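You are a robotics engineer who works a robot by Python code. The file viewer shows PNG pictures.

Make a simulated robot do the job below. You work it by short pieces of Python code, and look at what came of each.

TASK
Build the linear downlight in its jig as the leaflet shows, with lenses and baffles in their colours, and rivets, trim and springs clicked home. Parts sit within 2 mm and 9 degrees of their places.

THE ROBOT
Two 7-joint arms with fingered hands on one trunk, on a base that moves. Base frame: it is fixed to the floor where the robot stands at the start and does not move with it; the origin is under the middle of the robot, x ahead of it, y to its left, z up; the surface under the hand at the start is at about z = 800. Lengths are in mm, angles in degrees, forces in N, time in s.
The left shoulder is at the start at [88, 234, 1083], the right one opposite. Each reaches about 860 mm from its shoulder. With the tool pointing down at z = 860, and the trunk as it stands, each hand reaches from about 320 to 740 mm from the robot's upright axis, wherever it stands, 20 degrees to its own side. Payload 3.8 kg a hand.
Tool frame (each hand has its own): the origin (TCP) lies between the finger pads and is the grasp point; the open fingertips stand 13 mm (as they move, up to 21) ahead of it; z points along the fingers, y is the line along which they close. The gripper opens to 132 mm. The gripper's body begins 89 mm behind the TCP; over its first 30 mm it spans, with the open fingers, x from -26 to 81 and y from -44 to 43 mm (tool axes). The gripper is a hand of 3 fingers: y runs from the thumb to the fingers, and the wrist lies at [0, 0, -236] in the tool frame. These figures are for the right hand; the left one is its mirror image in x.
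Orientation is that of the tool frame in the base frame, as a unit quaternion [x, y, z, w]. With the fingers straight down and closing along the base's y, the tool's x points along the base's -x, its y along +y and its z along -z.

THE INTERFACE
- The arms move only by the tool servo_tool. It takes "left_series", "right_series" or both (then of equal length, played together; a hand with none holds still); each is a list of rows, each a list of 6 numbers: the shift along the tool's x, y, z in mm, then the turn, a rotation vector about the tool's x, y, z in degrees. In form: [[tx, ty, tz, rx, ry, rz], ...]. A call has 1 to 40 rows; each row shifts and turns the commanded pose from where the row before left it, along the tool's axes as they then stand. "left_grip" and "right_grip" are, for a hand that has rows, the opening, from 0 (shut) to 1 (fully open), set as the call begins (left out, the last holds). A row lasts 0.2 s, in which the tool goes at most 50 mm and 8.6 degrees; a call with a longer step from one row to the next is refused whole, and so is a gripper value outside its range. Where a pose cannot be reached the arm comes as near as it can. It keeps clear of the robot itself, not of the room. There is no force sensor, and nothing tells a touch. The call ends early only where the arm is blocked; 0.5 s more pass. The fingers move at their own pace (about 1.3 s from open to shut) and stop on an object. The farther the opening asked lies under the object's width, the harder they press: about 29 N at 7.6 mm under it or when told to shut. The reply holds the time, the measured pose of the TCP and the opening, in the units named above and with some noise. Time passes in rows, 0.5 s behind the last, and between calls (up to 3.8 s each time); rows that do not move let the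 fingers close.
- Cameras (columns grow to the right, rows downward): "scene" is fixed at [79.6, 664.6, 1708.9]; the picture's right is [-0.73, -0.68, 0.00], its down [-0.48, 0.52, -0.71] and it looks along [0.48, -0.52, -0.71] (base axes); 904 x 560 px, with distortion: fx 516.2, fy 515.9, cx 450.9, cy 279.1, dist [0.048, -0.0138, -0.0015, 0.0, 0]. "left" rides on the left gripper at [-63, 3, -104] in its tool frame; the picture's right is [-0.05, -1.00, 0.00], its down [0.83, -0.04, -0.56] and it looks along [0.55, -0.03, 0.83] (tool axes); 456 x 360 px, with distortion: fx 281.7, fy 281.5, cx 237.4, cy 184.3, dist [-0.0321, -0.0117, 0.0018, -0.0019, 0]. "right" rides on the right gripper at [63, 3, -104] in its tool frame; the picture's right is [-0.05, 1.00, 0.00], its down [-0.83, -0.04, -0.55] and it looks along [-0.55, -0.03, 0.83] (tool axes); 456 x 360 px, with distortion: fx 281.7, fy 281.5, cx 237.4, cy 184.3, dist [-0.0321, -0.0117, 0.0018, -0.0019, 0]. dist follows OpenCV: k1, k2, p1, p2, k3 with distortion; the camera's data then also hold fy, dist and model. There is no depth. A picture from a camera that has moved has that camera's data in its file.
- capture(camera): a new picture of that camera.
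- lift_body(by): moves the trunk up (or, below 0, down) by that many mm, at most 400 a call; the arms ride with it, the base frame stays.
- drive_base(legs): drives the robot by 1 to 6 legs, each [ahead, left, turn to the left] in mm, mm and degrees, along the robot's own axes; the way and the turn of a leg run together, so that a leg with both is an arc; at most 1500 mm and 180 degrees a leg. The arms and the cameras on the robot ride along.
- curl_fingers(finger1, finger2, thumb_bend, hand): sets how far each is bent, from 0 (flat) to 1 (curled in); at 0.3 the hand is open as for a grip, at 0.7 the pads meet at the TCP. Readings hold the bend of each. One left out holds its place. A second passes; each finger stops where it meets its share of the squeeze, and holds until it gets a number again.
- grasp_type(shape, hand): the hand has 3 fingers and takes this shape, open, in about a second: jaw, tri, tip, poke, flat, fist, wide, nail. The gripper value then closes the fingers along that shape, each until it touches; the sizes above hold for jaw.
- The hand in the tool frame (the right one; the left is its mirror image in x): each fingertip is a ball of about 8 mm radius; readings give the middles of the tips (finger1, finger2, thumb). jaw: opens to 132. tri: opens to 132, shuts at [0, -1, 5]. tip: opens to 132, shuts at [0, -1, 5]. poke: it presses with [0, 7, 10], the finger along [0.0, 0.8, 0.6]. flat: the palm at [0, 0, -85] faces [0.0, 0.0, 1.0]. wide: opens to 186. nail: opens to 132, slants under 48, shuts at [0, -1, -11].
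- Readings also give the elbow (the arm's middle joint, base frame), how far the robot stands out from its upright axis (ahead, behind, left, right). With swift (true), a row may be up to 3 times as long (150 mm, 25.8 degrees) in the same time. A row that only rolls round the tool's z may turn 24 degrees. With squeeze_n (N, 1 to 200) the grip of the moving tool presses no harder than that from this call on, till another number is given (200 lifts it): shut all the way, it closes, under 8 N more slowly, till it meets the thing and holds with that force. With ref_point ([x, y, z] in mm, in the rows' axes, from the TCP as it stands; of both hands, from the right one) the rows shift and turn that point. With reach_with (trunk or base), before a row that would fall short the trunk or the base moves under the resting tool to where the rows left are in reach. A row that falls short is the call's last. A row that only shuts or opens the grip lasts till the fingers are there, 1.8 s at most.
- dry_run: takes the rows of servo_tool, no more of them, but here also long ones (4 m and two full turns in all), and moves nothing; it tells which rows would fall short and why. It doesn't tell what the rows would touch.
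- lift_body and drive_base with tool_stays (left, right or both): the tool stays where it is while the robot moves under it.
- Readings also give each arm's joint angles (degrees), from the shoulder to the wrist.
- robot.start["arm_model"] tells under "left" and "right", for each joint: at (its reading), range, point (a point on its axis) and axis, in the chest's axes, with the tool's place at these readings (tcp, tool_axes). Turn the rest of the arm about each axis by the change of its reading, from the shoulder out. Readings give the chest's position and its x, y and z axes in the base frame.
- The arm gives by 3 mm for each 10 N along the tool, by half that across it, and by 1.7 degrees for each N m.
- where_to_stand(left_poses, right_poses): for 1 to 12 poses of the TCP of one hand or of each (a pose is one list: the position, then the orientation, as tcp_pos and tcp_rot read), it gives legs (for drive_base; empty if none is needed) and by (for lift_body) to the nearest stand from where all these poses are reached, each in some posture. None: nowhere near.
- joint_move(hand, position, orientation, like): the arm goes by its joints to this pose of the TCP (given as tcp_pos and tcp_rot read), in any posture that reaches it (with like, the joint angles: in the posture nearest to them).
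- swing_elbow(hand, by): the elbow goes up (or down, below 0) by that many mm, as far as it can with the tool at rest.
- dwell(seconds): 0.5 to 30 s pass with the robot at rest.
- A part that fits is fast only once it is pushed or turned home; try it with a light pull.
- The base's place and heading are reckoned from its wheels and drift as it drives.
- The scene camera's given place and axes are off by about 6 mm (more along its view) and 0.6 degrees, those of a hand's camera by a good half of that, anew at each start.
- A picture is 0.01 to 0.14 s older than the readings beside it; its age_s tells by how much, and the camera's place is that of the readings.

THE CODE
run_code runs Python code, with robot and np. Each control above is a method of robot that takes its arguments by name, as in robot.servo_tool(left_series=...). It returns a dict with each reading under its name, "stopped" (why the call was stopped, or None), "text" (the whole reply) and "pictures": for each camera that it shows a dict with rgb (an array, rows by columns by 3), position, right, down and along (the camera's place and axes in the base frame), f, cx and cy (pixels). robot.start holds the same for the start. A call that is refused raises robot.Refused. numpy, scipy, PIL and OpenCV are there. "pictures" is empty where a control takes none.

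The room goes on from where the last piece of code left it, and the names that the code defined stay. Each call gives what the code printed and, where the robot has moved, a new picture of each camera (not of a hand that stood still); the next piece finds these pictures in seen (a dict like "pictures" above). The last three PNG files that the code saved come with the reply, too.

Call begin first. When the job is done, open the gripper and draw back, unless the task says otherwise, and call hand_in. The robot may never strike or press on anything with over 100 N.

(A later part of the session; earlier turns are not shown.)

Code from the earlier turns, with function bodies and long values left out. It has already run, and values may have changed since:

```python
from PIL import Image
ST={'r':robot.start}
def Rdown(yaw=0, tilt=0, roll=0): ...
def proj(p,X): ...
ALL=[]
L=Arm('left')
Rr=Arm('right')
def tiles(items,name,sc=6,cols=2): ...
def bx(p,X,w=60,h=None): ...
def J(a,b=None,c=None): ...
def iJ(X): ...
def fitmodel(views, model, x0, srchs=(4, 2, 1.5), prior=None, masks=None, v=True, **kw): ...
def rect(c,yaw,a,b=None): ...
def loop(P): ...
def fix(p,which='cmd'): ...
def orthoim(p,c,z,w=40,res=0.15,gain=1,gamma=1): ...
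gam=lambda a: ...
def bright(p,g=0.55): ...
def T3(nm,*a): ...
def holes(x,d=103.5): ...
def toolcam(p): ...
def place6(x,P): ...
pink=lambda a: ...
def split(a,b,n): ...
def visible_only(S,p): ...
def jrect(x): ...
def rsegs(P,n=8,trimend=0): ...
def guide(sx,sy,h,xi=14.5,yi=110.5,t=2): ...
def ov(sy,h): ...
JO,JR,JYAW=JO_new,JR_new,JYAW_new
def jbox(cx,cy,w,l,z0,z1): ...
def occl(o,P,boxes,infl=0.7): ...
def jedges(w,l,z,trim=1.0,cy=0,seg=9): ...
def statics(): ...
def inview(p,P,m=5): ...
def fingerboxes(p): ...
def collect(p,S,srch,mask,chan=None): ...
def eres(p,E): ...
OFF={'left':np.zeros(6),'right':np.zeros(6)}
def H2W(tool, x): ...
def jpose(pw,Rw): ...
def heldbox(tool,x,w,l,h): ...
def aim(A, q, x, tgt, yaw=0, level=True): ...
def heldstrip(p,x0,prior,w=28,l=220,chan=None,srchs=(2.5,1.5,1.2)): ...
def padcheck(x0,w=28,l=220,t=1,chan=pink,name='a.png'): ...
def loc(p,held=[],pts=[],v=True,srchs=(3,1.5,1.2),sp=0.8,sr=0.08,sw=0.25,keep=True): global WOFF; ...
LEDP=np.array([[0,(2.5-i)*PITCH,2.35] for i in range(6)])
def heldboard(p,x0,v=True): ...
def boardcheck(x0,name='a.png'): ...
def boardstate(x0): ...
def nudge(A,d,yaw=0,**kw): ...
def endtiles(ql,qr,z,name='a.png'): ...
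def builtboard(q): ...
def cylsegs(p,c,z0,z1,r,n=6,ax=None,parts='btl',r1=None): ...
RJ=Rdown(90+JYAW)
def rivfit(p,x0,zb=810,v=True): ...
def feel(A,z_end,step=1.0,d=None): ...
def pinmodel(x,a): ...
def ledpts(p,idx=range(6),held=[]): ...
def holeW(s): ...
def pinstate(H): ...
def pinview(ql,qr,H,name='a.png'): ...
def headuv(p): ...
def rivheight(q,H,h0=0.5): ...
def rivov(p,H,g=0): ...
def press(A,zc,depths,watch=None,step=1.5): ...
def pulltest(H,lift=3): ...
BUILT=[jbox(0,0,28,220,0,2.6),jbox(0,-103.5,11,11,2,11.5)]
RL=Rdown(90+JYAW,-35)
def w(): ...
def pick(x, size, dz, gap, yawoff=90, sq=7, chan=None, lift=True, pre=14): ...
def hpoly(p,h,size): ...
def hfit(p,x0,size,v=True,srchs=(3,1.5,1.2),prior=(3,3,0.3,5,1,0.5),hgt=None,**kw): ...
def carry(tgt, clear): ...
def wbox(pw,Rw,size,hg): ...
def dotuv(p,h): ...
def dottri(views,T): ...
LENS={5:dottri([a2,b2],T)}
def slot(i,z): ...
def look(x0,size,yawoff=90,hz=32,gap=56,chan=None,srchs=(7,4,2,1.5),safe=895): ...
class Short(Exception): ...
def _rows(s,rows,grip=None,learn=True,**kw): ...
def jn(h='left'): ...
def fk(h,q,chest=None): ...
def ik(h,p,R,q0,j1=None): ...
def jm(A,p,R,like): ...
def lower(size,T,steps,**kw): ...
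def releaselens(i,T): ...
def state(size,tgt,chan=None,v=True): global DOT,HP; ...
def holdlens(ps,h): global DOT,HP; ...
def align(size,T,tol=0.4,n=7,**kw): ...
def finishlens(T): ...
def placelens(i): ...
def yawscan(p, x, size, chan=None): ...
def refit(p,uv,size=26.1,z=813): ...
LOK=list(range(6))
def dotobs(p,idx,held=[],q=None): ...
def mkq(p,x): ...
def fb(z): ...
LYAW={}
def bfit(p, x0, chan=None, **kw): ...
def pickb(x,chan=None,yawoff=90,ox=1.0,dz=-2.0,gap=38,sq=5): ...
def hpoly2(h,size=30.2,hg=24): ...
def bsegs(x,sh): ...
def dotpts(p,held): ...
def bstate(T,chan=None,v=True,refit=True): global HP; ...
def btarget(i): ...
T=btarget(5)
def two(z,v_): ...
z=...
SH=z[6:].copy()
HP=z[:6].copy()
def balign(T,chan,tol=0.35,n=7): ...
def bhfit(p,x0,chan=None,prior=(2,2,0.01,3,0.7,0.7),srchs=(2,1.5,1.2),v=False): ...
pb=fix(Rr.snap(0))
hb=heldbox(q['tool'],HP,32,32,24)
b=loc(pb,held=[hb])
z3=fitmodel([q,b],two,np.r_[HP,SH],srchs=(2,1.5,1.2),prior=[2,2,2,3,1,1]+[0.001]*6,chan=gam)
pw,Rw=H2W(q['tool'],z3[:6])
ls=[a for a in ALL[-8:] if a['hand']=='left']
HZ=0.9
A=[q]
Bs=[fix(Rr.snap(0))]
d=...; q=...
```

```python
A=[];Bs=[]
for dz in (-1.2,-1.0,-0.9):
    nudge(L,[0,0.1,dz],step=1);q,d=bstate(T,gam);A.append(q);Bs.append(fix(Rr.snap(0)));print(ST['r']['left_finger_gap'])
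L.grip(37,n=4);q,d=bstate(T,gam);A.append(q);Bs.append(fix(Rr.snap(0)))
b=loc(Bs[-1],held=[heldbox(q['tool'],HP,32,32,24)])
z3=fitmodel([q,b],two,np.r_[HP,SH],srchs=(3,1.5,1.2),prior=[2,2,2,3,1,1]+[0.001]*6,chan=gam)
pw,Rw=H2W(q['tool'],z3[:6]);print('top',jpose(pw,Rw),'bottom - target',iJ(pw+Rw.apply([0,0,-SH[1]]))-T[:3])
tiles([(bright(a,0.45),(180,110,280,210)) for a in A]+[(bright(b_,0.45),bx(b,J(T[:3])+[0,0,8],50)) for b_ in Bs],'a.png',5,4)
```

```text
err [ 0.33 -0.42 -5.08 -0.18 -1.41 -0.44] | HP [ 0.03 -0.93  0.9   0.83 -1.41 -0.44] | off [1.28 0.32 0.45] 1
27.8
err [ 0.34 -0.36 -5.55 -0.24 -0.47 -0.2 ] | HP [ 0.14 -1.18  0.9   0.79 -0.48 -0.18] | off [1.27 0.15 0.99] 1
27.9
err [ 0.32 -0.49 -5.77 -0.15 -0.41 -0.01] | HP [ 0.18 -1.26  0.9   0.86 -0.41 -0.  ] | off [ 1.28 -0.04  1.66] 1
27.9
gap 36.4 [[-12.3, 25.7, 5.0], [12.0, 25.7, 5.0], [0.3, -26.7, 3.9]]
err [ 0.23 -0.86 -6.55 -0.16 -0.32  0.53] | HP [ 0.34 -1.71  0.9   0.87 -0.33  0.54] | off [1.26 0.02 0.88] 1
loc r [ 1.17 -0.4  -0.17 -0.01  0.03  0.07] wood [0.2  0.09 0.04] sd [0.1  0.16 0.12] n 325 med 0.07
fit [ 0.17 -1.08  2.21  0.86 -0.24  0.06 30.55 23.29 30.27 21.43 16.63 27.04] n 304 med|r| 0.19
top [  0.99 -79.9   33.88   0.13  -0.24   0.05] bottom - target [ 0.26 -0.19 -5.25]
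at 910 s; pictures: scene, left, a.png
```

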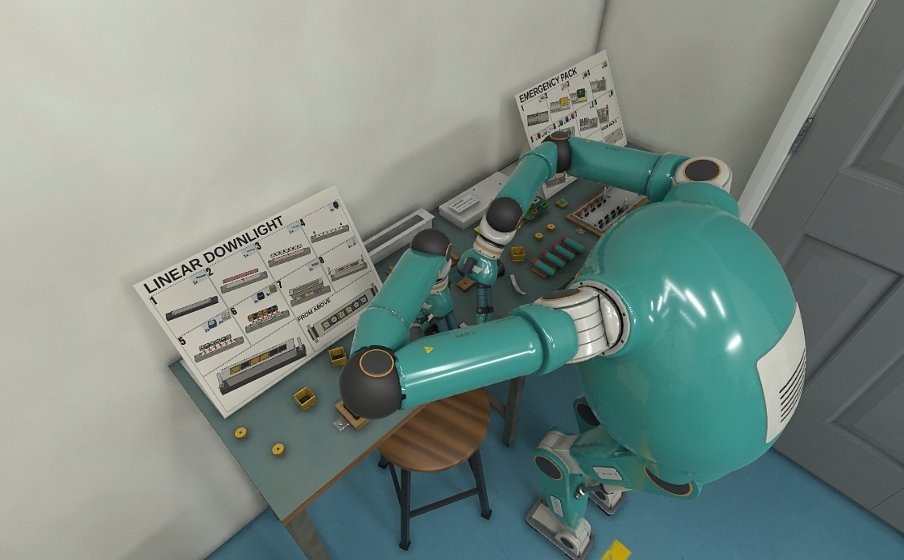

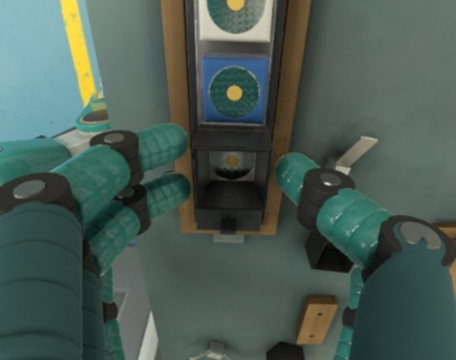

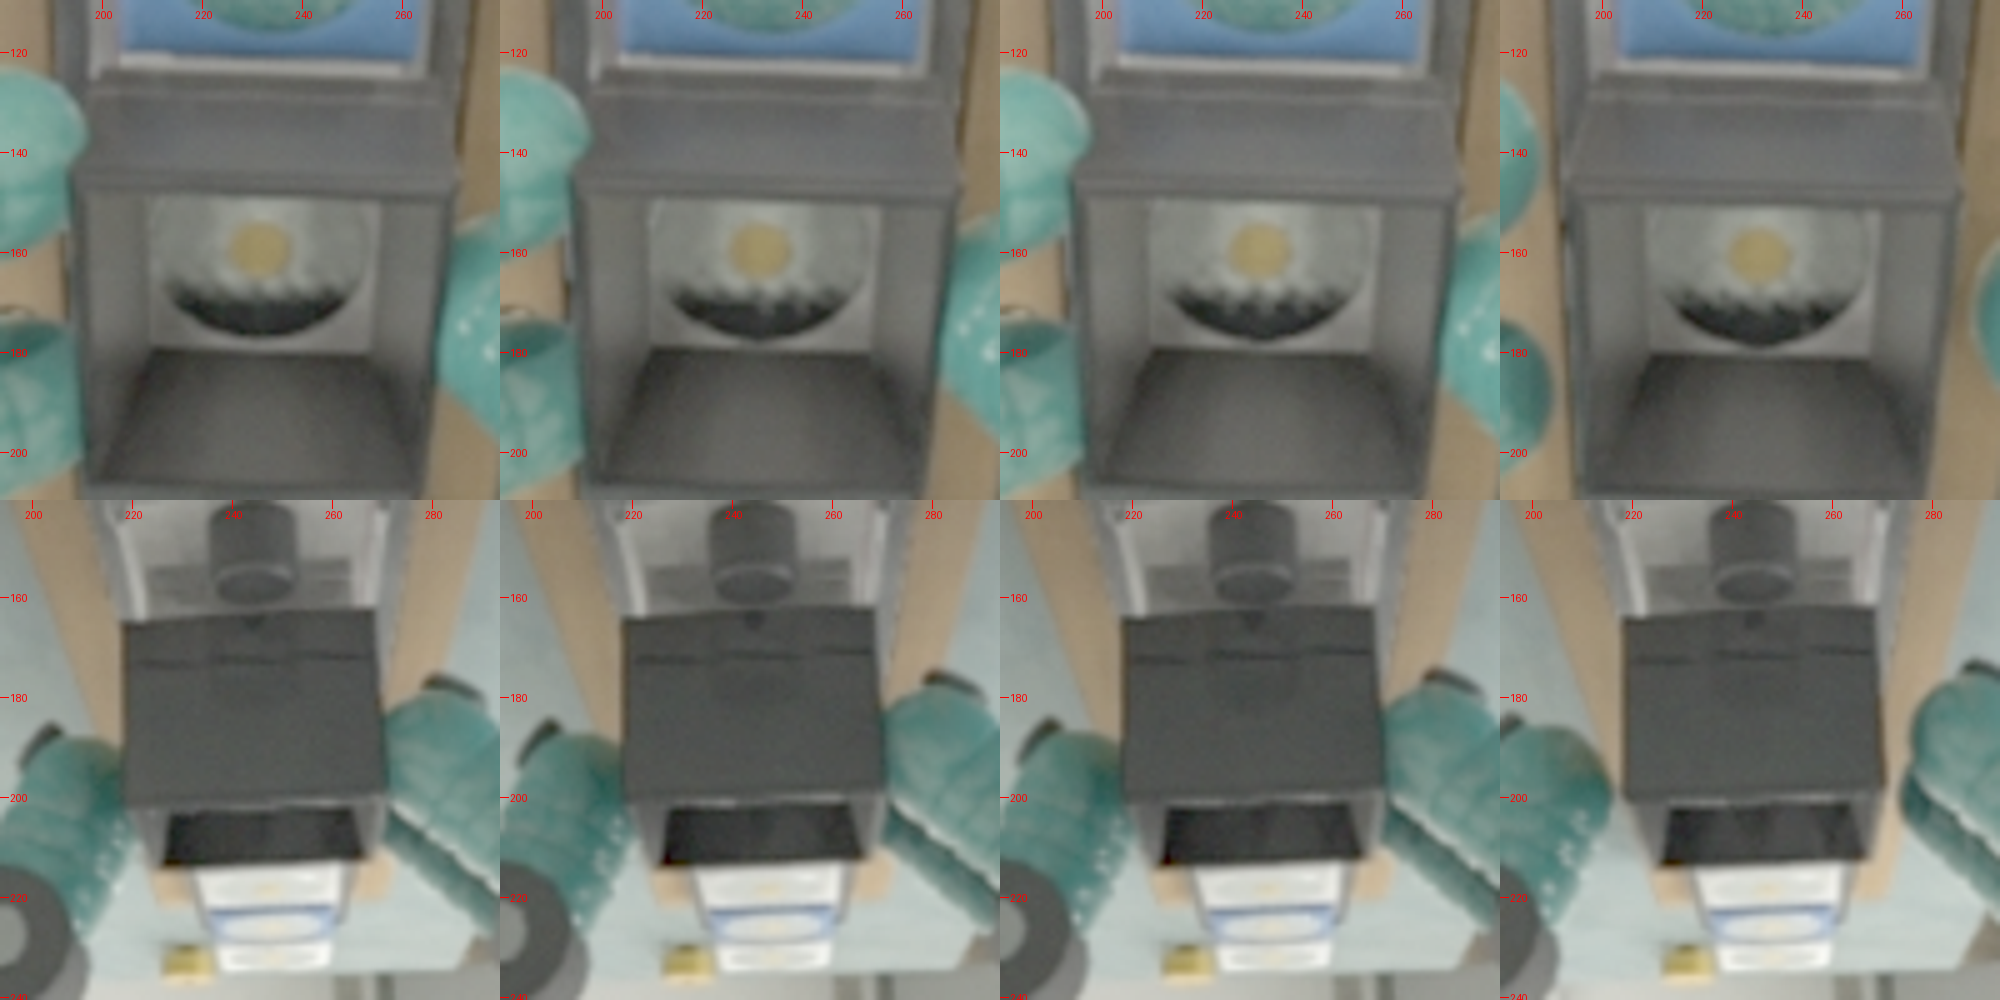

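```python
nudge(L,[0,0,1.2]);L.grip(25.5,n=5,squeeze_n=4);q,d=bstate(T,gam)
nudge(L,[-0.9,0,0],n=2);q,d=bstate(T,gam)
L.grip(37,n=4);q,d=bstate(T,gam)
def bmeasure(q,chan):
    b=loc(fix(Rr.snap(0)),held=[heldbox(q['tool'],HP,32,32,24)],v=False)
    z3=fitmodel([q,b],two,np.r_[HP,SH],srchs=(3,1.5,1.2),prior=[2,2,2,3,1,1]+[0.001]*6,v=False,**({} if chan is None else dict(chan=chan)))
    pw,Rw=H2W(q['tool'],z3[:6]);j=jpose(pw,Rw);print('top',j);return j,b
j,b=bmeasure(q,gam)
L.by([0,0,25],step=4,learn=False,q=True)
BAF={5:j};BUILT.append(jbox(j[0],j[1],31,31,10,34));LOK.remove(5)
Rr.go(Rr.p+[0,-15,40],RL,q=True);Rr.go([575,0,945],RL,q=True);Rr.go([630,-260,950],RL)
L.go([L.p[0],L.p[1],900],RJ,grip=50/132,q=True);L.go([640,85,900],RJ,q=True);L.go([640,85,870],RJ,q=True);p=fix(L.snap())
Image.fromarray(orthoim(p,[640,85],823.3,w=50,res=0.12,gamma=0.5)).save('a.png')
```

```text
gap 29.0 [[-11.9, 22.2, 5.3], [11.8, 22.7, 6.3], [0.0, -22.6, 3.3]]
err [ 0.01 -0.38 -5.49 -0.83  0.24 -1.22] | HP [-0.58 -1.46  0.9   0.2   0.27 -1.19] | off [1.25 0.01 0.73] 1
err [-0.66 -0.35 -5.48 -0.98  0.35 -1.28] | HP [-0.59 -1.47  0.9   0.01  0.36 -1.29] | off [ 1.46 -0.01  0.75] 1
gap 36.6 [[-12.2, 25.7, 5.3], [12.1, 26.9, 4.8], [-0.5, -28.0, 3.4]]
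err [-0.96 -0.37 -5.51 -0.37 -0.26 -0.06] | HP [-0.41 -1.24  0.9   0.61 -0.26 -0.07] | off [ 1.47 -0.02  0.73] 1
top [ -0.26 -79.95  33.88  -0.49  -0.16   0.07]
r cmd [ 630.   -260.02  950.08] meas-cmd [-0.8  -0.48  1.42] rot [0.08 0.01 0.07] gap 131.3 t 921.2
at 924 s; pictures: scene, right, left, a.png
```

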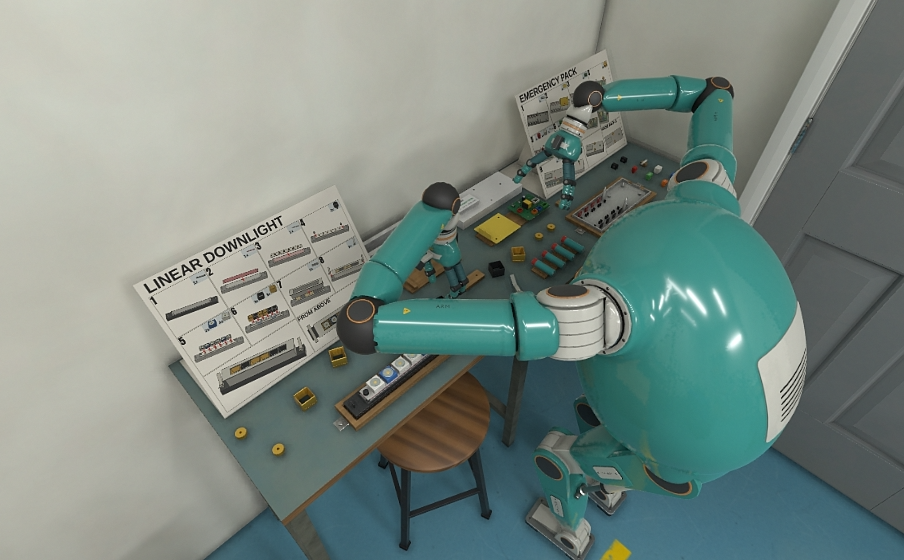

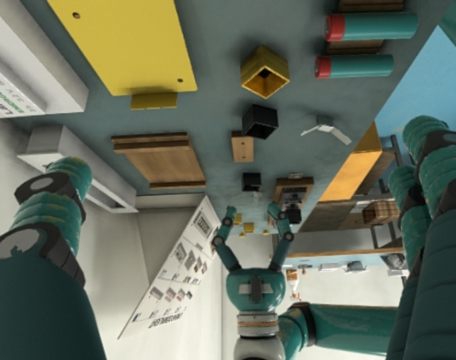

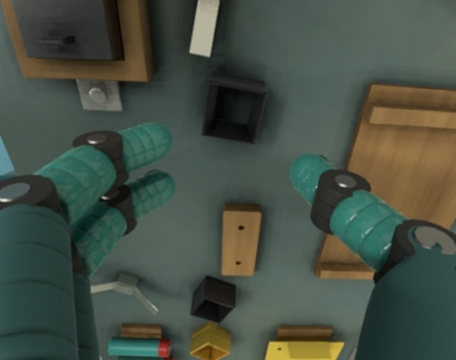

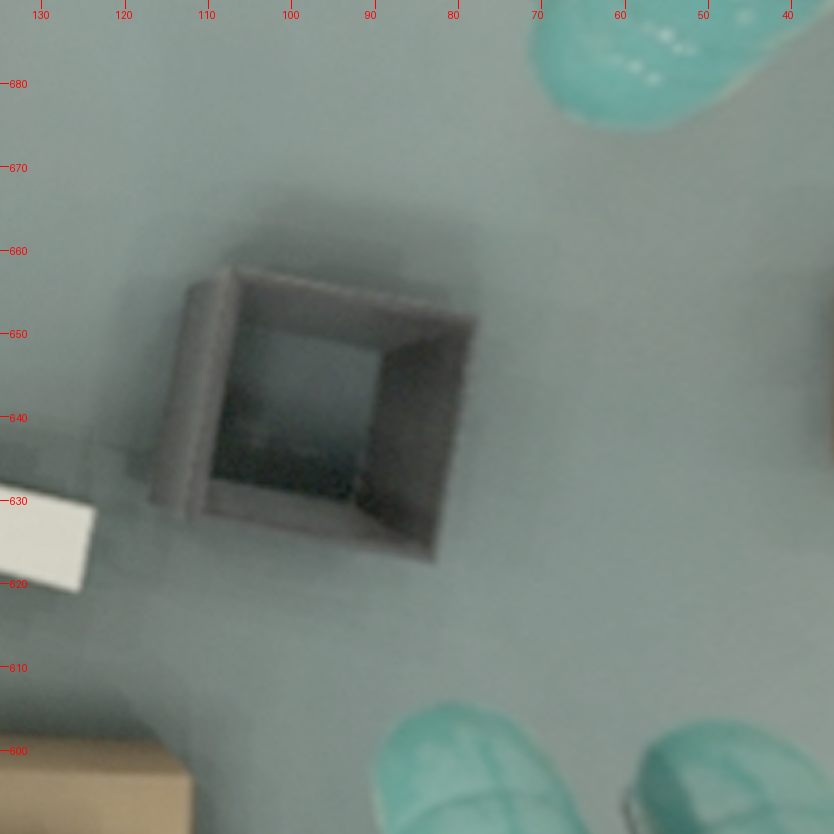

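```python
def bfit(p,x0,chan=None,**kw):
    x0=np.array(x0,float)
    x=fitmodel([p],lambda x,_:bsegs([x[0],x[1],x0[2],x[2],0,0],SH),x0[[0,1,3]],**({} if chan is None else dict(chan=chan)),**kw)
    return np.array([x[0],x[1],x0[2],x[2]])
def pickb(x,chan=None,ox=1.0,dz=-1.6,gap=37,sq=5):
    global HZ
    def pos(x):
        R=Rdown(x[3]+90);return np.array([x[0],x[1],x[2]+dz])+R.apply([-ox,0.3,0]),R
    tg,R=pos(x);L.grip(gap,n=3)
    L.go([tg[0],tg[1],max(L.p[2],x[2]+25)],R,step=20,q=True)
    L.go([tg[0],tg[1],x[2]+13.3+5],R,step=10,q=True)
    p=fix(L.snap());x=bfit(p,x,chan,srchs=(3,1.5));tg,R=pos(x)
    L.go([tg[0],tg[1],L.p[2]],R,learn=False,q=True)
    L.go(tg,R,step=5,learn=False,q=True)
    p1=fix(L.snap());x1=bfit(p1,x,chan,srchs=(3,1.5))
    e=R.inv().apply(x1[:3]-L.p);print('part in tool',e,'yaw',x1[3]-x[3])
    if abs(e[0]-ox)>0.7:
        L.go(L.p+R.apply([0.7*(e[0]-ox),0,0]),R,learn=False,q=True);p1=fix(L.snap());x1=bfit(p1,x1,chan,srchs=(3,1.5));print('part in tool',R.inv().apply(x1[:3]-L.p))
    L.grip(25.5,n=6,squeeze_n=sq);HZ=1.1
    p2=fix(L.snap());h2=bhfit(p2,[0,-ox,HZ,0,0,0],chan,srchs=(3,2,1.2),v=True)
    L.by([0,0,12],step=4,learn=False,q=True)
    p3=fix(L.snap());h3=bhfit(p3,h2,chan,v=True)
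    print('gap',ST['r']['left_finger_gap'])
    return h3,[p,p1,p2,p3]
def showpick(ps):
    tiles([(bright(p,0.5),(140,90,330,280)) for p in ps[1:3]]+[(bright(toolcam(ps[3]),0.5),(140,90,330,280),[np.array(s_) for s_ in bsegs(HP,SH)])],'a.png',3,3)
x=bfit(p,[640,95.2,823.3,-10.8],gam,srchs=(2,1.5))
HP,ps=pickb(x,gam,ox=0.8,gap=36);showpick(ps)
```

```text
fit [640.54  95.11 -11.53] n 136 med|r| 0.28
gap 35.4 [[-12.1, 25.8, 4.9], [12.2, 26.1, 5.0], [-0.4, -27.2, 4.9]]
fit [640.21  94.14 -10.08] n 138 med|r| 0.35
fit [639.74  94.58  -9.91] n 167 med|r| 0.55
part in tool [ 0.45  0.24 -1.6 ] yaw 0.1658886453360342
gap 27.6 [[-11.9, 21.1, 4.9], [11.7, 21.3, 4.4], [0.1, -23.7, 3.7]]
fit [-0.28 -0.23  1.09  1.21 -1.4  -0.76] n 168 med|r| 0.27
fit [-0.14 -0.89  0.25  1.1  -0.56 -0.2 ] n 191 med|r| 0.15
gap 27.6
at 934 s; pictures: scene, left, a.png
```

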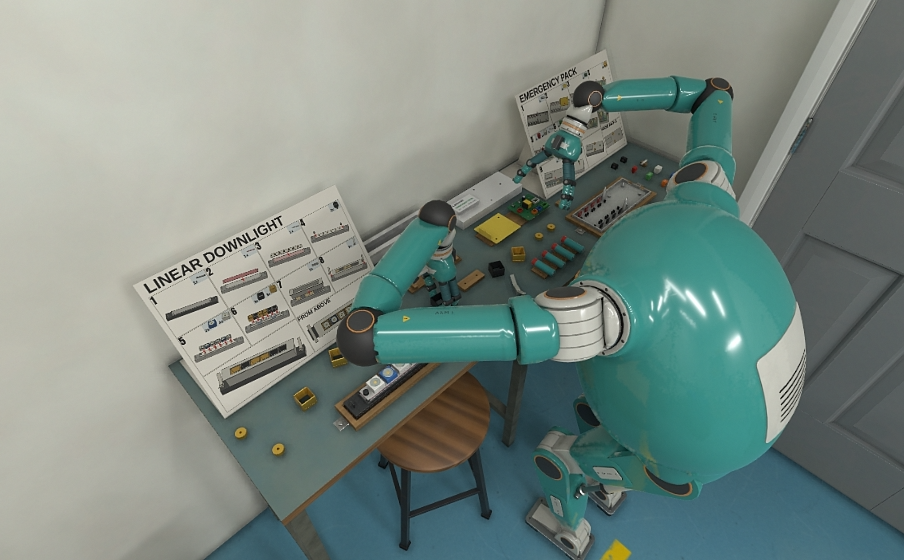

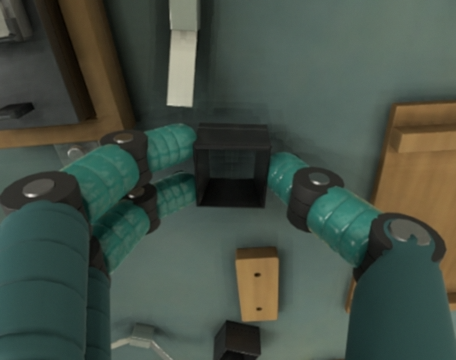

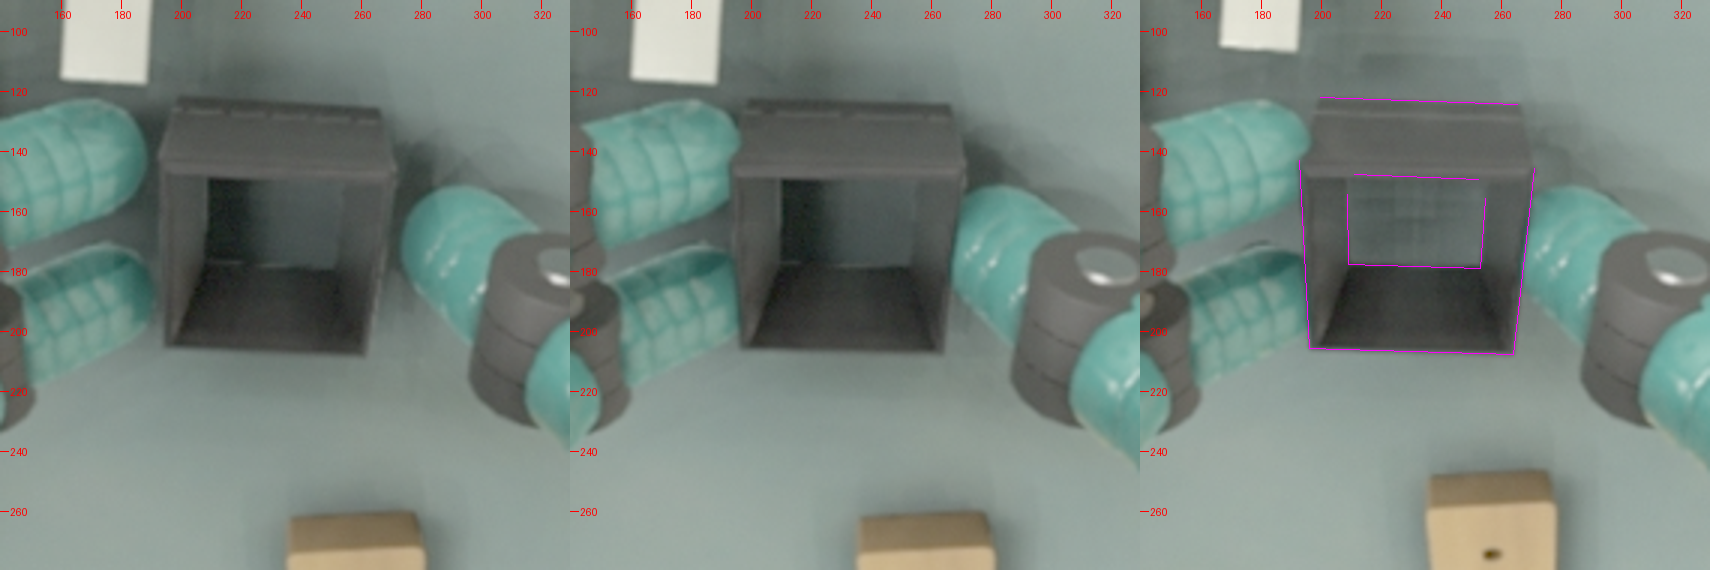

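```python
def bhfit(p,x0,chan=None,prior=(2,2,3,0.7,0.7),srchs=(2,1.5,1.2),v=False):
    x0=np.array(x0,float)
    x=fitmodel([toolcam(p)],lambda x,_:bsegs([x[0],x[1],HZ,x[2],x[3],x[4]],SH),x0[[0,1,3,4,5]],srchs=srchs,prior=prior,v=v,**({} if chan is None else dict(chan=chan)))
    return np.array([x[0],x[1],HZ,x[2],x[3],x[4]])
def twofit(q_,chan,low=True):
    global HP,HZ,q
    q=q_;b=loc(fix(Rr.snap(0)),held=[heldbox(q['tool'],HP,32,32,24)],v=False);OFF['right']=b['off']*[1,1,1,0,0,1]
    def mod(z,v_):
        S=two(np.r_[z,SH],v_)
        if v_['hand']=='right' and not low: S=[S[1]]+S[4:]
        return S
    z3=fitmodel([q,b],mod,HP,srchs=(3,1.5,1.2),prior=[2,2,2,3,1,1],v=False,**({} if chan is None else dict(chan=chan)))
    pw,Rw=H2W(q['tool'],z3);j=jpose(pw,Rw);print('two-view HP',z3,'top',j)
    HP=z3;HZ=z3[2]
    return j,b,[np.array(s_) for s_ in mod(z3,b)]
def btarget(i):
    c=np.array([LENS[i][0],LENS[i][1]-0.1]);n=LEDP[i][:2]
    return np.r_[c+np.clip(n-c,-0.2,0.2),15.7,LYAW[i]*0.7]
def hoverb(i,chan):
    T=btarget(i);carry(T[:3]+[0,0,SH[1]],21);jn()
    Rr.go([575,0,945],RL,q=True);Rr.go(J(0,T[1]-66,75),RL,q=True);Rr.go(J(0,T[1]-62,50),RL,step=15,q=True)
    q,d=bstate(T,chan);j,b,S=twofit(q,chan)
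    return T,q,b,S
T,q,b,S=hoverb(4,gam)
tiles([(bright(toolcam(q),0.45),(140,90,330,280),[np.array(s_) for s_ in bsegs(HP,SH)]),(bright(b,0.45),bx(b,S[1][0],95),S)],'a.png',5,2)
```

```text
[77.3, 105.3, -42.9, 137.2, -75.8, 83.8, 53.0] [380.4, 454.2, 1154.2]
err [ 1.17 -0.46 22.51 -0.7  -1.8  -1.39] | HP [-0.19 -0.18  1.1   0.9  -1.72 -1.44] | off [ 0.65 -0.42  0.63] 1
two-view HP [-0.19  0.08  1.3   0.63 -2.21 -0.96] top [  1.13 -47.87  61.68  -0.43  -2.28  -0.9 ]
at 941 s; pictures: scene, right, left, a.png
```

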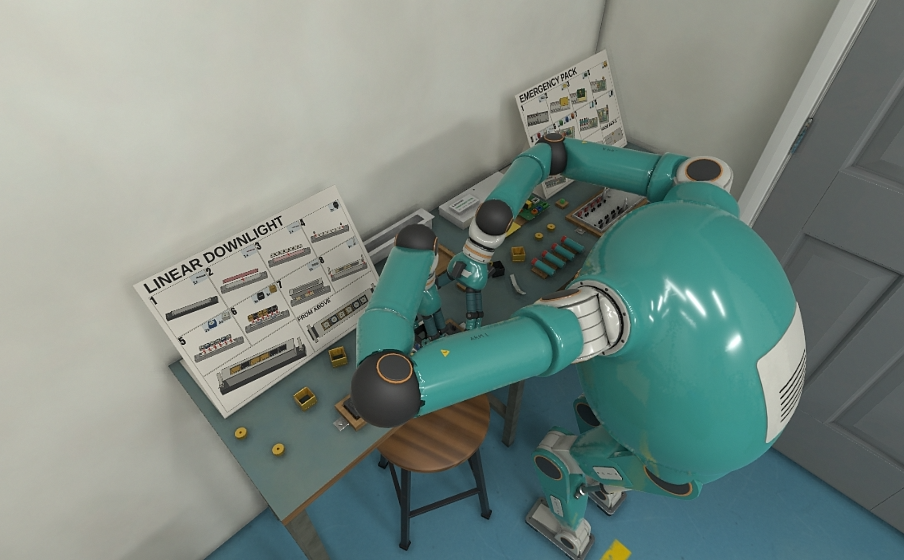

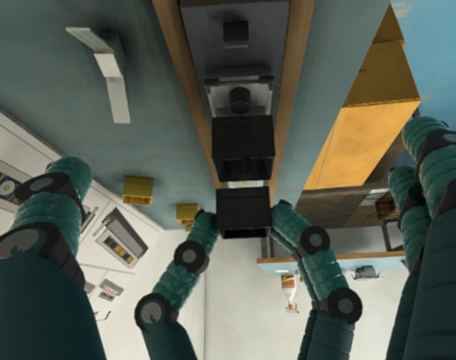

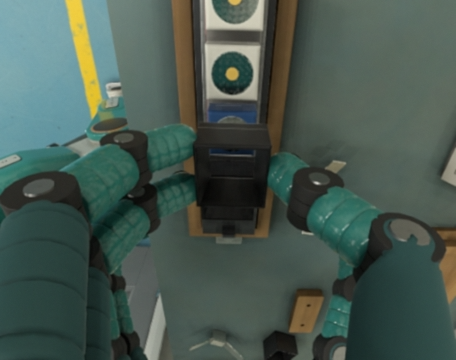

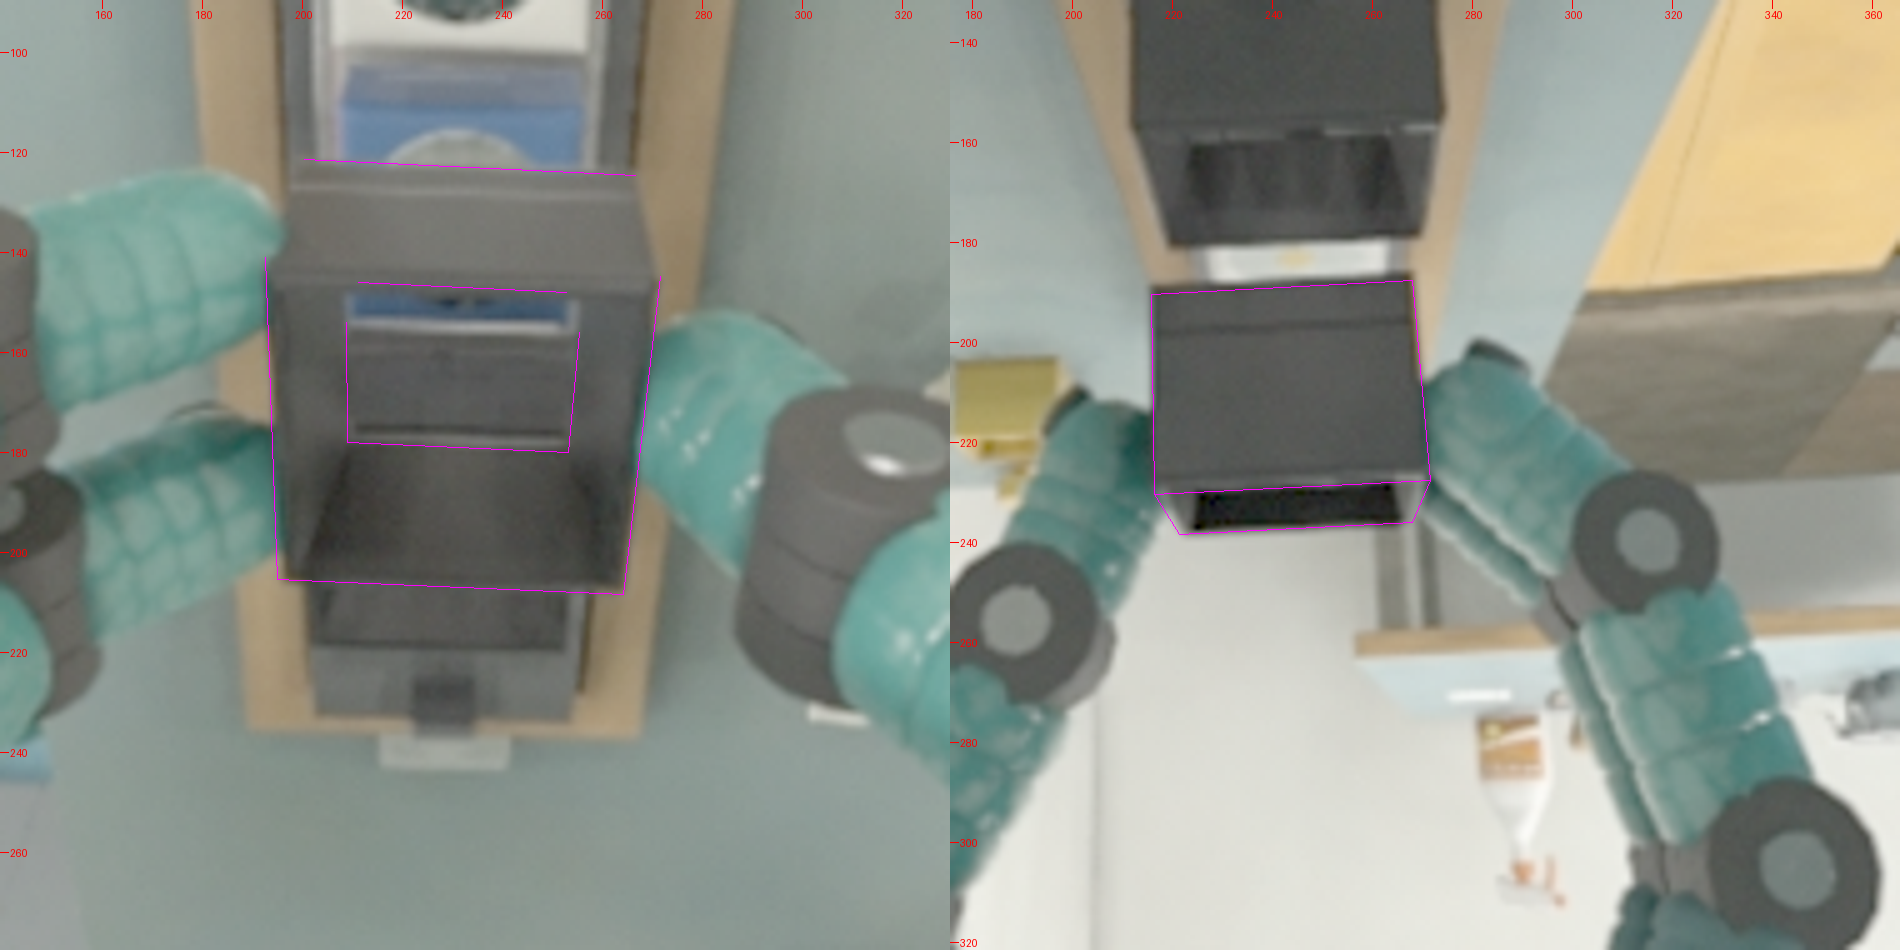

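```python
def twofit(q_,chan,low=True,b=None):
    global HP,HZ,q
    q=q_
    if b is None:
        b=loc(fix(Rr.snap(0)),held=[heldbox(q['tool'],HP,32,32,24)],v=False);OFF['right']=b['off']*[1,1,1,0,0,1]
    def mod(z,v_):
        S=two(np.r_[z,SH],v_)
        if v_['hand']=='right': S=([S[0]]+S[2:]) if low else S[4:]
        return S
    best=None
    z3=fitmodel([q,b],mod,HP,srchs=(3,1.5,1.2),prior=[2,2,2,3,1,1],v=True,**({} if chan is None else dict(chan=chan)))
    pw,Rw=H2W(q['tool'],z3);j=jpose(pw,Rw);print('two-view HP',z3,'top',j)
    HP=z3;HZ=z3[2]
    return j,b,[np.array(s_) for s_ in mod(z3,b)]
HP=np.array([-0.19,-0.6,0.4,0.8,-1.2,-1])
j,b,S=twofit(q,gam,b=b)
tiles([(bright(toolcam(q),0.45),(170,100,290,220),[np.array(s_) for s_ in bsegs(HP,SH)]),(bright(b,0.45),bx(b,H2W(q['tool'],HP)[0]-[0,0,10],60),S)],'a.png',8,2)
```

```text
fit [-0.14 -0.12  0.66  1.01  0.43 -0.56] n 248 med|r| 0.23
two-view HP [-0.14 -0.12  0.66  1.01  0.43 -0.56] top [  1.17 -48.08  61.04  -0.05   0.36  -0.55]
at 941 s; pictures: a.png
```

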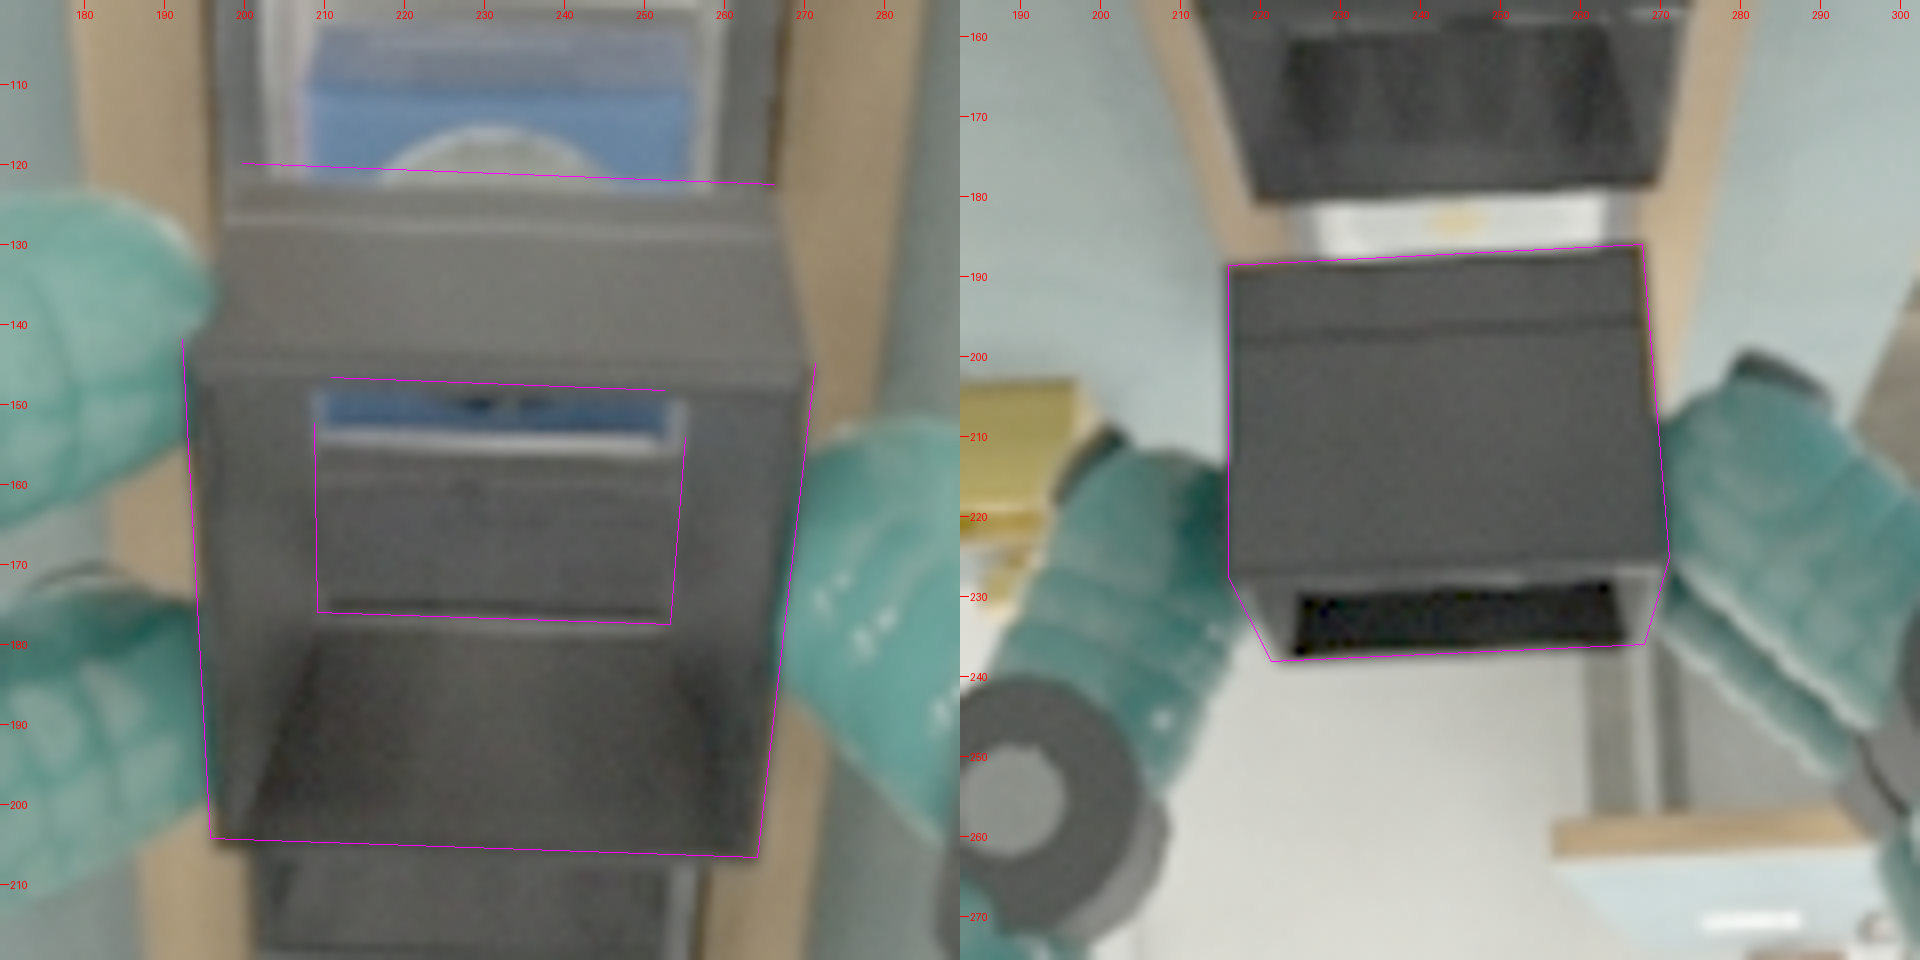

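```python
def polar(cam,a,b_,inside):
    A,B,I=proj(cam,np.array([a,b_,inside]));t=(B-A)/np.linalg.norm(B-A);nn=np.array([t[1],-t[0]])
    return -1 if nn@(I-(A+B)/2)>0 else 1     # +1: brighter along nn, i.e. material on the -nn side
def bsegsP(x,cam,far=True):
    S=bsegs(x,SH);c=lambda *P:place6(x,np.array(P,float))
    ins=[c(0,0,0),c(0,0,0),c(0,0,0),c(0,15,-10),c(0,-14,-8),c(14,-3,-8),c(-14,-3,-8),c(0,16,0)]
    o=[(a,b_,polar(cam,a,b_,i)) for (a,b_),i in zip(S,ins)]
    return o if far else [o[k] for k in (1,2,3,3,5,6,7,7)]
def goldch(im): return 200-1.5*((im[...,0]+im[...,1])/2-im[...,2])
def bhfit(p,x0,chan=None,prior=(2,2,3,1,0.7),srchs=(3,1.5,1.2),v=False,far=True):
    x0=np.array(x0,float);t=toolcam(p)
    x=fitmodel([t],lambda x,_:bsegsP([x[0],x[1],HZ,x[2],x[3],x[4]],t,far),x0[[0,1,3,4,5]],srchs=srchs,prior=prior,v=v,chan=chan)
    return np.array([x[0],x[1],HZ,x[2],x[3],x[4]])
def rsegsP(x,q_,b_,low=True):
    W=lambda P:H2W(q_['tool'],np.r_[P,0,0,0])[0]
    C=lambda s,zz:[W(v_) for v_ in place6(x,np.array([[-s/2,-s/2,zz],[s/2,-s/2,zz],[s/2,s/2,zz],[-s/2,s/2,zz]]))]
    P=C(SH[0],0);Q=C(SH[2],-SH[1]);I=W(place6(x,[0,-10,-10]))
    S=[(P[2],P[3])]+([(Q[0],Q[1]),(Q[0],P[0]),(Q[1],P[1])] if low else [])
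    return [(a,c,polar(b_,a,c,I)) for a,c in S]
def twofit(q_,chan,low=True,b=None):
    global HP,HZ
    if b is None:
        b=loc(fix(Rr.snap(0)),held=[heldbox(q_['tool'],HP,32,32,24)],v=False);OFF['right']=b['off']*[1,1,1,0,0,1]
    HP=bhfit(q_,HP,chan,v=True);o=np.array(toolcam(q_)['position']);r=(HP[:3]-o)/(HP[2]-o[2])
    mk=lambda z:np.r_[HP[:3]+r*z[0]+[z[1],0,0],HP[3:]]
    z=fitmodel([b],lambda z,_:rsegsP(mk(z),q_,b,low),[0,0.],srchs=(4,2,1.2),prior=[3,1],chan=chan,v=True)
    HP=mk([z[0],0]);HZ=HP[2];HP=bhfit(q_,HP,chan,v=True)
    pw,Rw=H2W(q_['tool'],HP);j=jpose(pw,Rw);print('HP',HP,'top',j)
    return j,b,[np.array(s_[:2]) for s_ in rsegsP(HP,q_,b,low)]
HP=np.array([-0.19,-0.6,0.4,0.8,-1.2,-1]);HZ=0.4
j,b,S=twofit(q,gam,b=b)
def showtwo(q,b,S,g=0.45):tiles([(bright(toolcam(q),g),(170,100,290,220),[np.array(s_) for s_ in bsegs(HP,SH)]),(bright(b,g),bx(b,H2W(q['tool'],HP)[0]-[0,0,10],60),S)],'a.png',7,2)
showtwo(q,b,S)
```

```text
fit [-0.17  0.04  1.1  -3.28 -1.2 ] n 167 med|r| 0.18
fit [-0.22 -0.17] n 61 med|r| 0.15
fit [-0.16 -0.07  1.21 -3.3  -1.17] n 168 med|r| 0.17
HP [-0.16 -0.07  0.18  1.21 -3.3  -1.17] top [  1.14 -48.03  60.57   0.15  -3.37  -1.09]
at 941 s; pictures: a.png
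```

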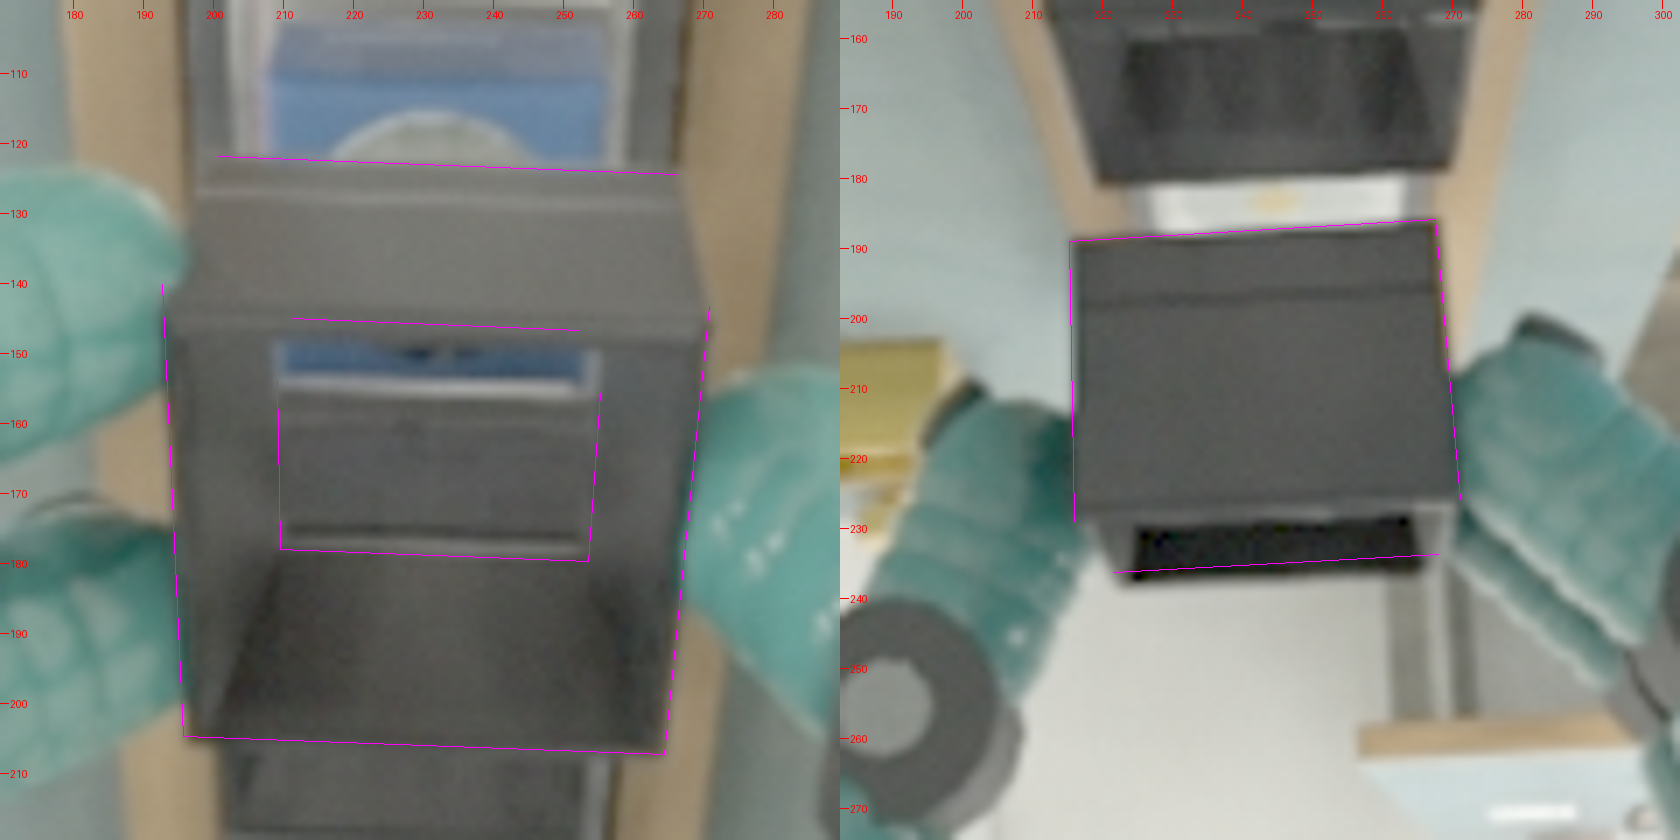

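```python
def blackch(im):
    g=255*(np.clip(im,0,255)/255)**0.5
    return g.mean(2)+1.5*(g.max(2)-g.min(2))
HP=np.array([-0.19,-0.6,0.4,0.8,-1.2,-1]);HZ=0.4
j,b,S=twofit(q,blackch,b=b)
showtwo(q,b,S)
```

```text
fit [-0.13 -0.99  1.02 -0.12 -1.13] n 146 med|r| 0.2
fit [ 0.45 -0.12] n 84 med|r| 0.13
fit [-0.13 -0.79  1.02 -0.13 -0.98] n 142 med|r| 0.2
HP [-0.13 -0.79  0.85  1.02 -0.13 -0.98] top [  1.16 -48.75  61.23  -0.04  -0.2   -0.96]
at 941 s; pictures: a.png
```

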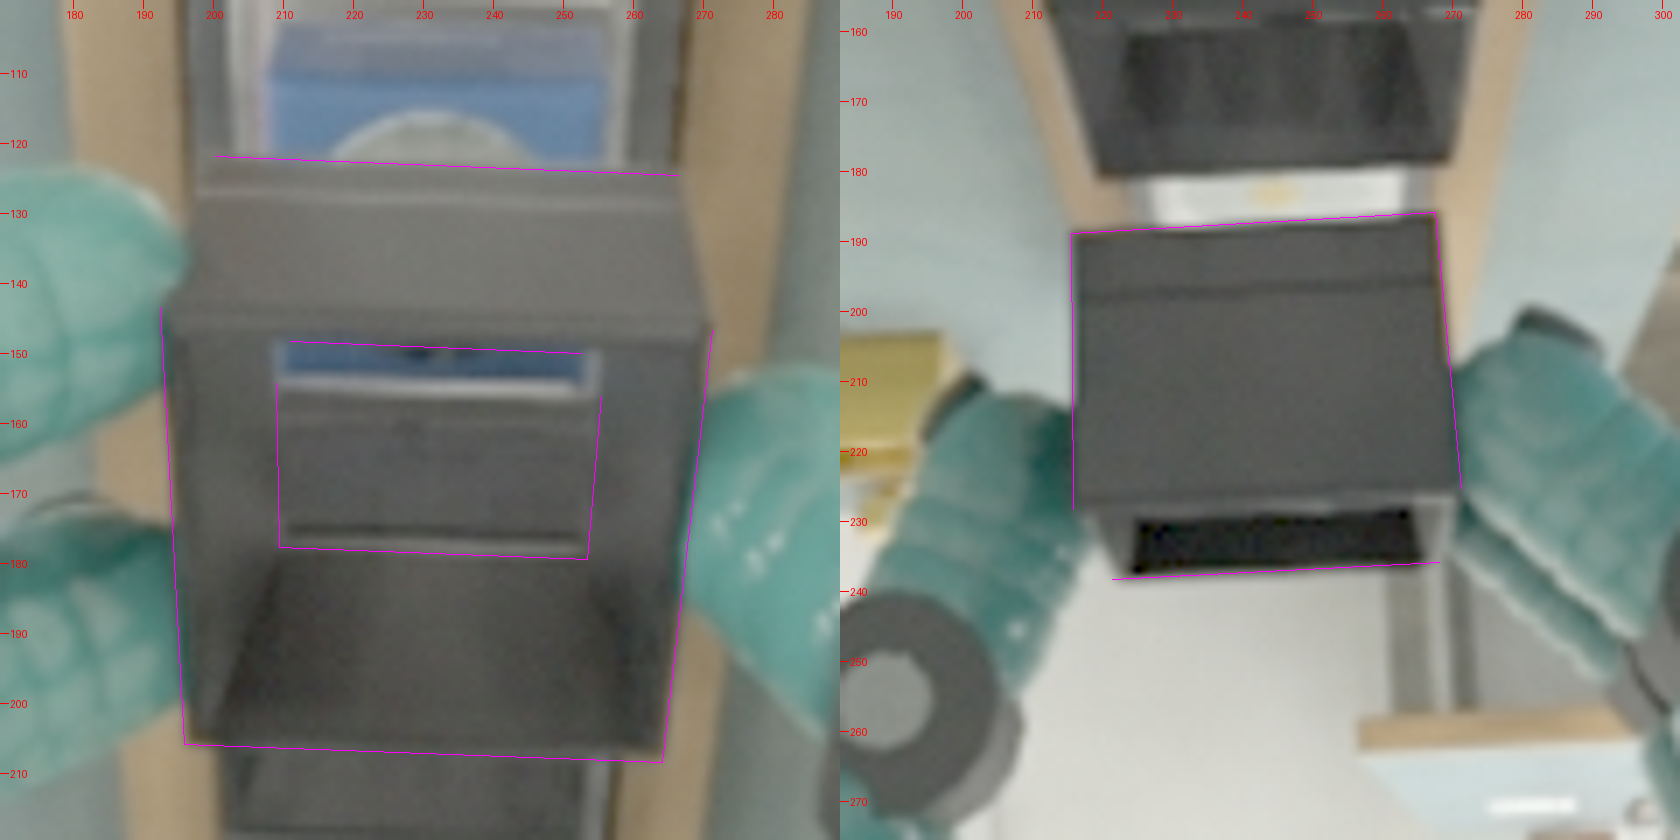

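```python
def seatb(i,T,chan):
    q,d=bstate(T,chan)
    nudge(L,[-d[0],-d[1]+0.8,0],yaw=-d[3]);nudge(L,[0,0,12-d[2]],step=3);q,d=bstate(T,chan)
    nudge(L,[-0.7*d[0],-0.7*d[1]+0.2,1.8-d[2]],step=2.5)
    q,d=balign(T,chan,tol=0.42,n=6)
    A=[q]
    if max(abs(d[:2]))>0.65: raise Exception('not aligned')
    nudge(L,[0,0,-2.0-d[2]],step=1);q,d=bstate(T,chan);A.append(q)
    if d[2]>-0.8 or abs(d[4])>3.5 or abs(d[5])>3.5 or abs(d[1])>1.1: 
        print('DID NOT ENTER?');return False,A
    nudge(L,[0,0,-5.9-d[2]],step=1);q,d=bstate(T,chan);A.append(q)
    return True,A
ok,A=seatb(4,T,blackch)
b=fix(Rr.snap(0))
tiles([(bright(a,0.45),(170,100,290,220)) for a in A]+[(bright(b,0.45),bx(b,J(T[:3])+[0,0,15],60))],'a.png',4,4)
```

```text
err [ 1.12 -0.45 22.25 -0.54 -0.26 -1.17] | HP [-0.14 -0.75  0.85  1.05 -0.19 -1.18] | off [ 0.64 -0.47  0.63] 1
err [-0.42  0.85 11.54 -0.02 -0.12 -0.54] | HP [-0.12 -0.77  0.85  1.09 -0.08 -0.55] | off [ 0.45 -0.44  0.17] 1
err [ 0.12  0.66  2.3   0.24 -0.09 -0.49] | HP [-0.08 -0.67  0.85  1.31 -0.05 -0.51] | off [ 0.69 -0.35  0.67] 1
err [ 0.07  0.75  2.38  0.14 -0.05 -0.21] | HP [-0.07 -0.66  0.85  1.18 -0.02 -0.22] | off [0.83 0.1  0.75] 1
err [ 0.06 -0.72  2.35  0.11 -0.17 -0.08] | HP [-0.07 -0.68  0.85  1.14 -0.15 -0.1 ] | off [ 0.87 -0.85  0.73] 1
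err [ 0.14  0.75  2.31  0.24 -0.06 -0.33] | HP [-0.07 -0.67  0.85  1.26 -0.03 -0.34] | off [0.93 0.12 0.69] 1
err [ 0.2  -0.7   2.28  0.25 -0.19 -0.41] | HP [-0.07 -0.68  0.85  1.24 -0.16 -0.43] | off [ 1.   -0.82  0.66] 1
err [-0.65 -0.03  2.25  0.06 -0.19 -0.24] | HP [-0.09 -0.69  0.85  1.08 -0.15 -0.25] | off [ 0.37 -0.53  0.62] 1
err [ 0.26  0.69 -1.33  0.4   0.03 -0.46] | HP [-0.11 -0.74  0.85  1.4   0.05 -0.48] | off [1.23 0.11 1.29] 1
err [-0.08  0.01 -5.36  0.41 -0.21 -0.72] | HP [-0.1  -0.92  0.85  1.41 -0.18 -0.73] | off [ 0.77 -0.26  1.82] 1
at 954 s; pictures: scene, left, a.png
```

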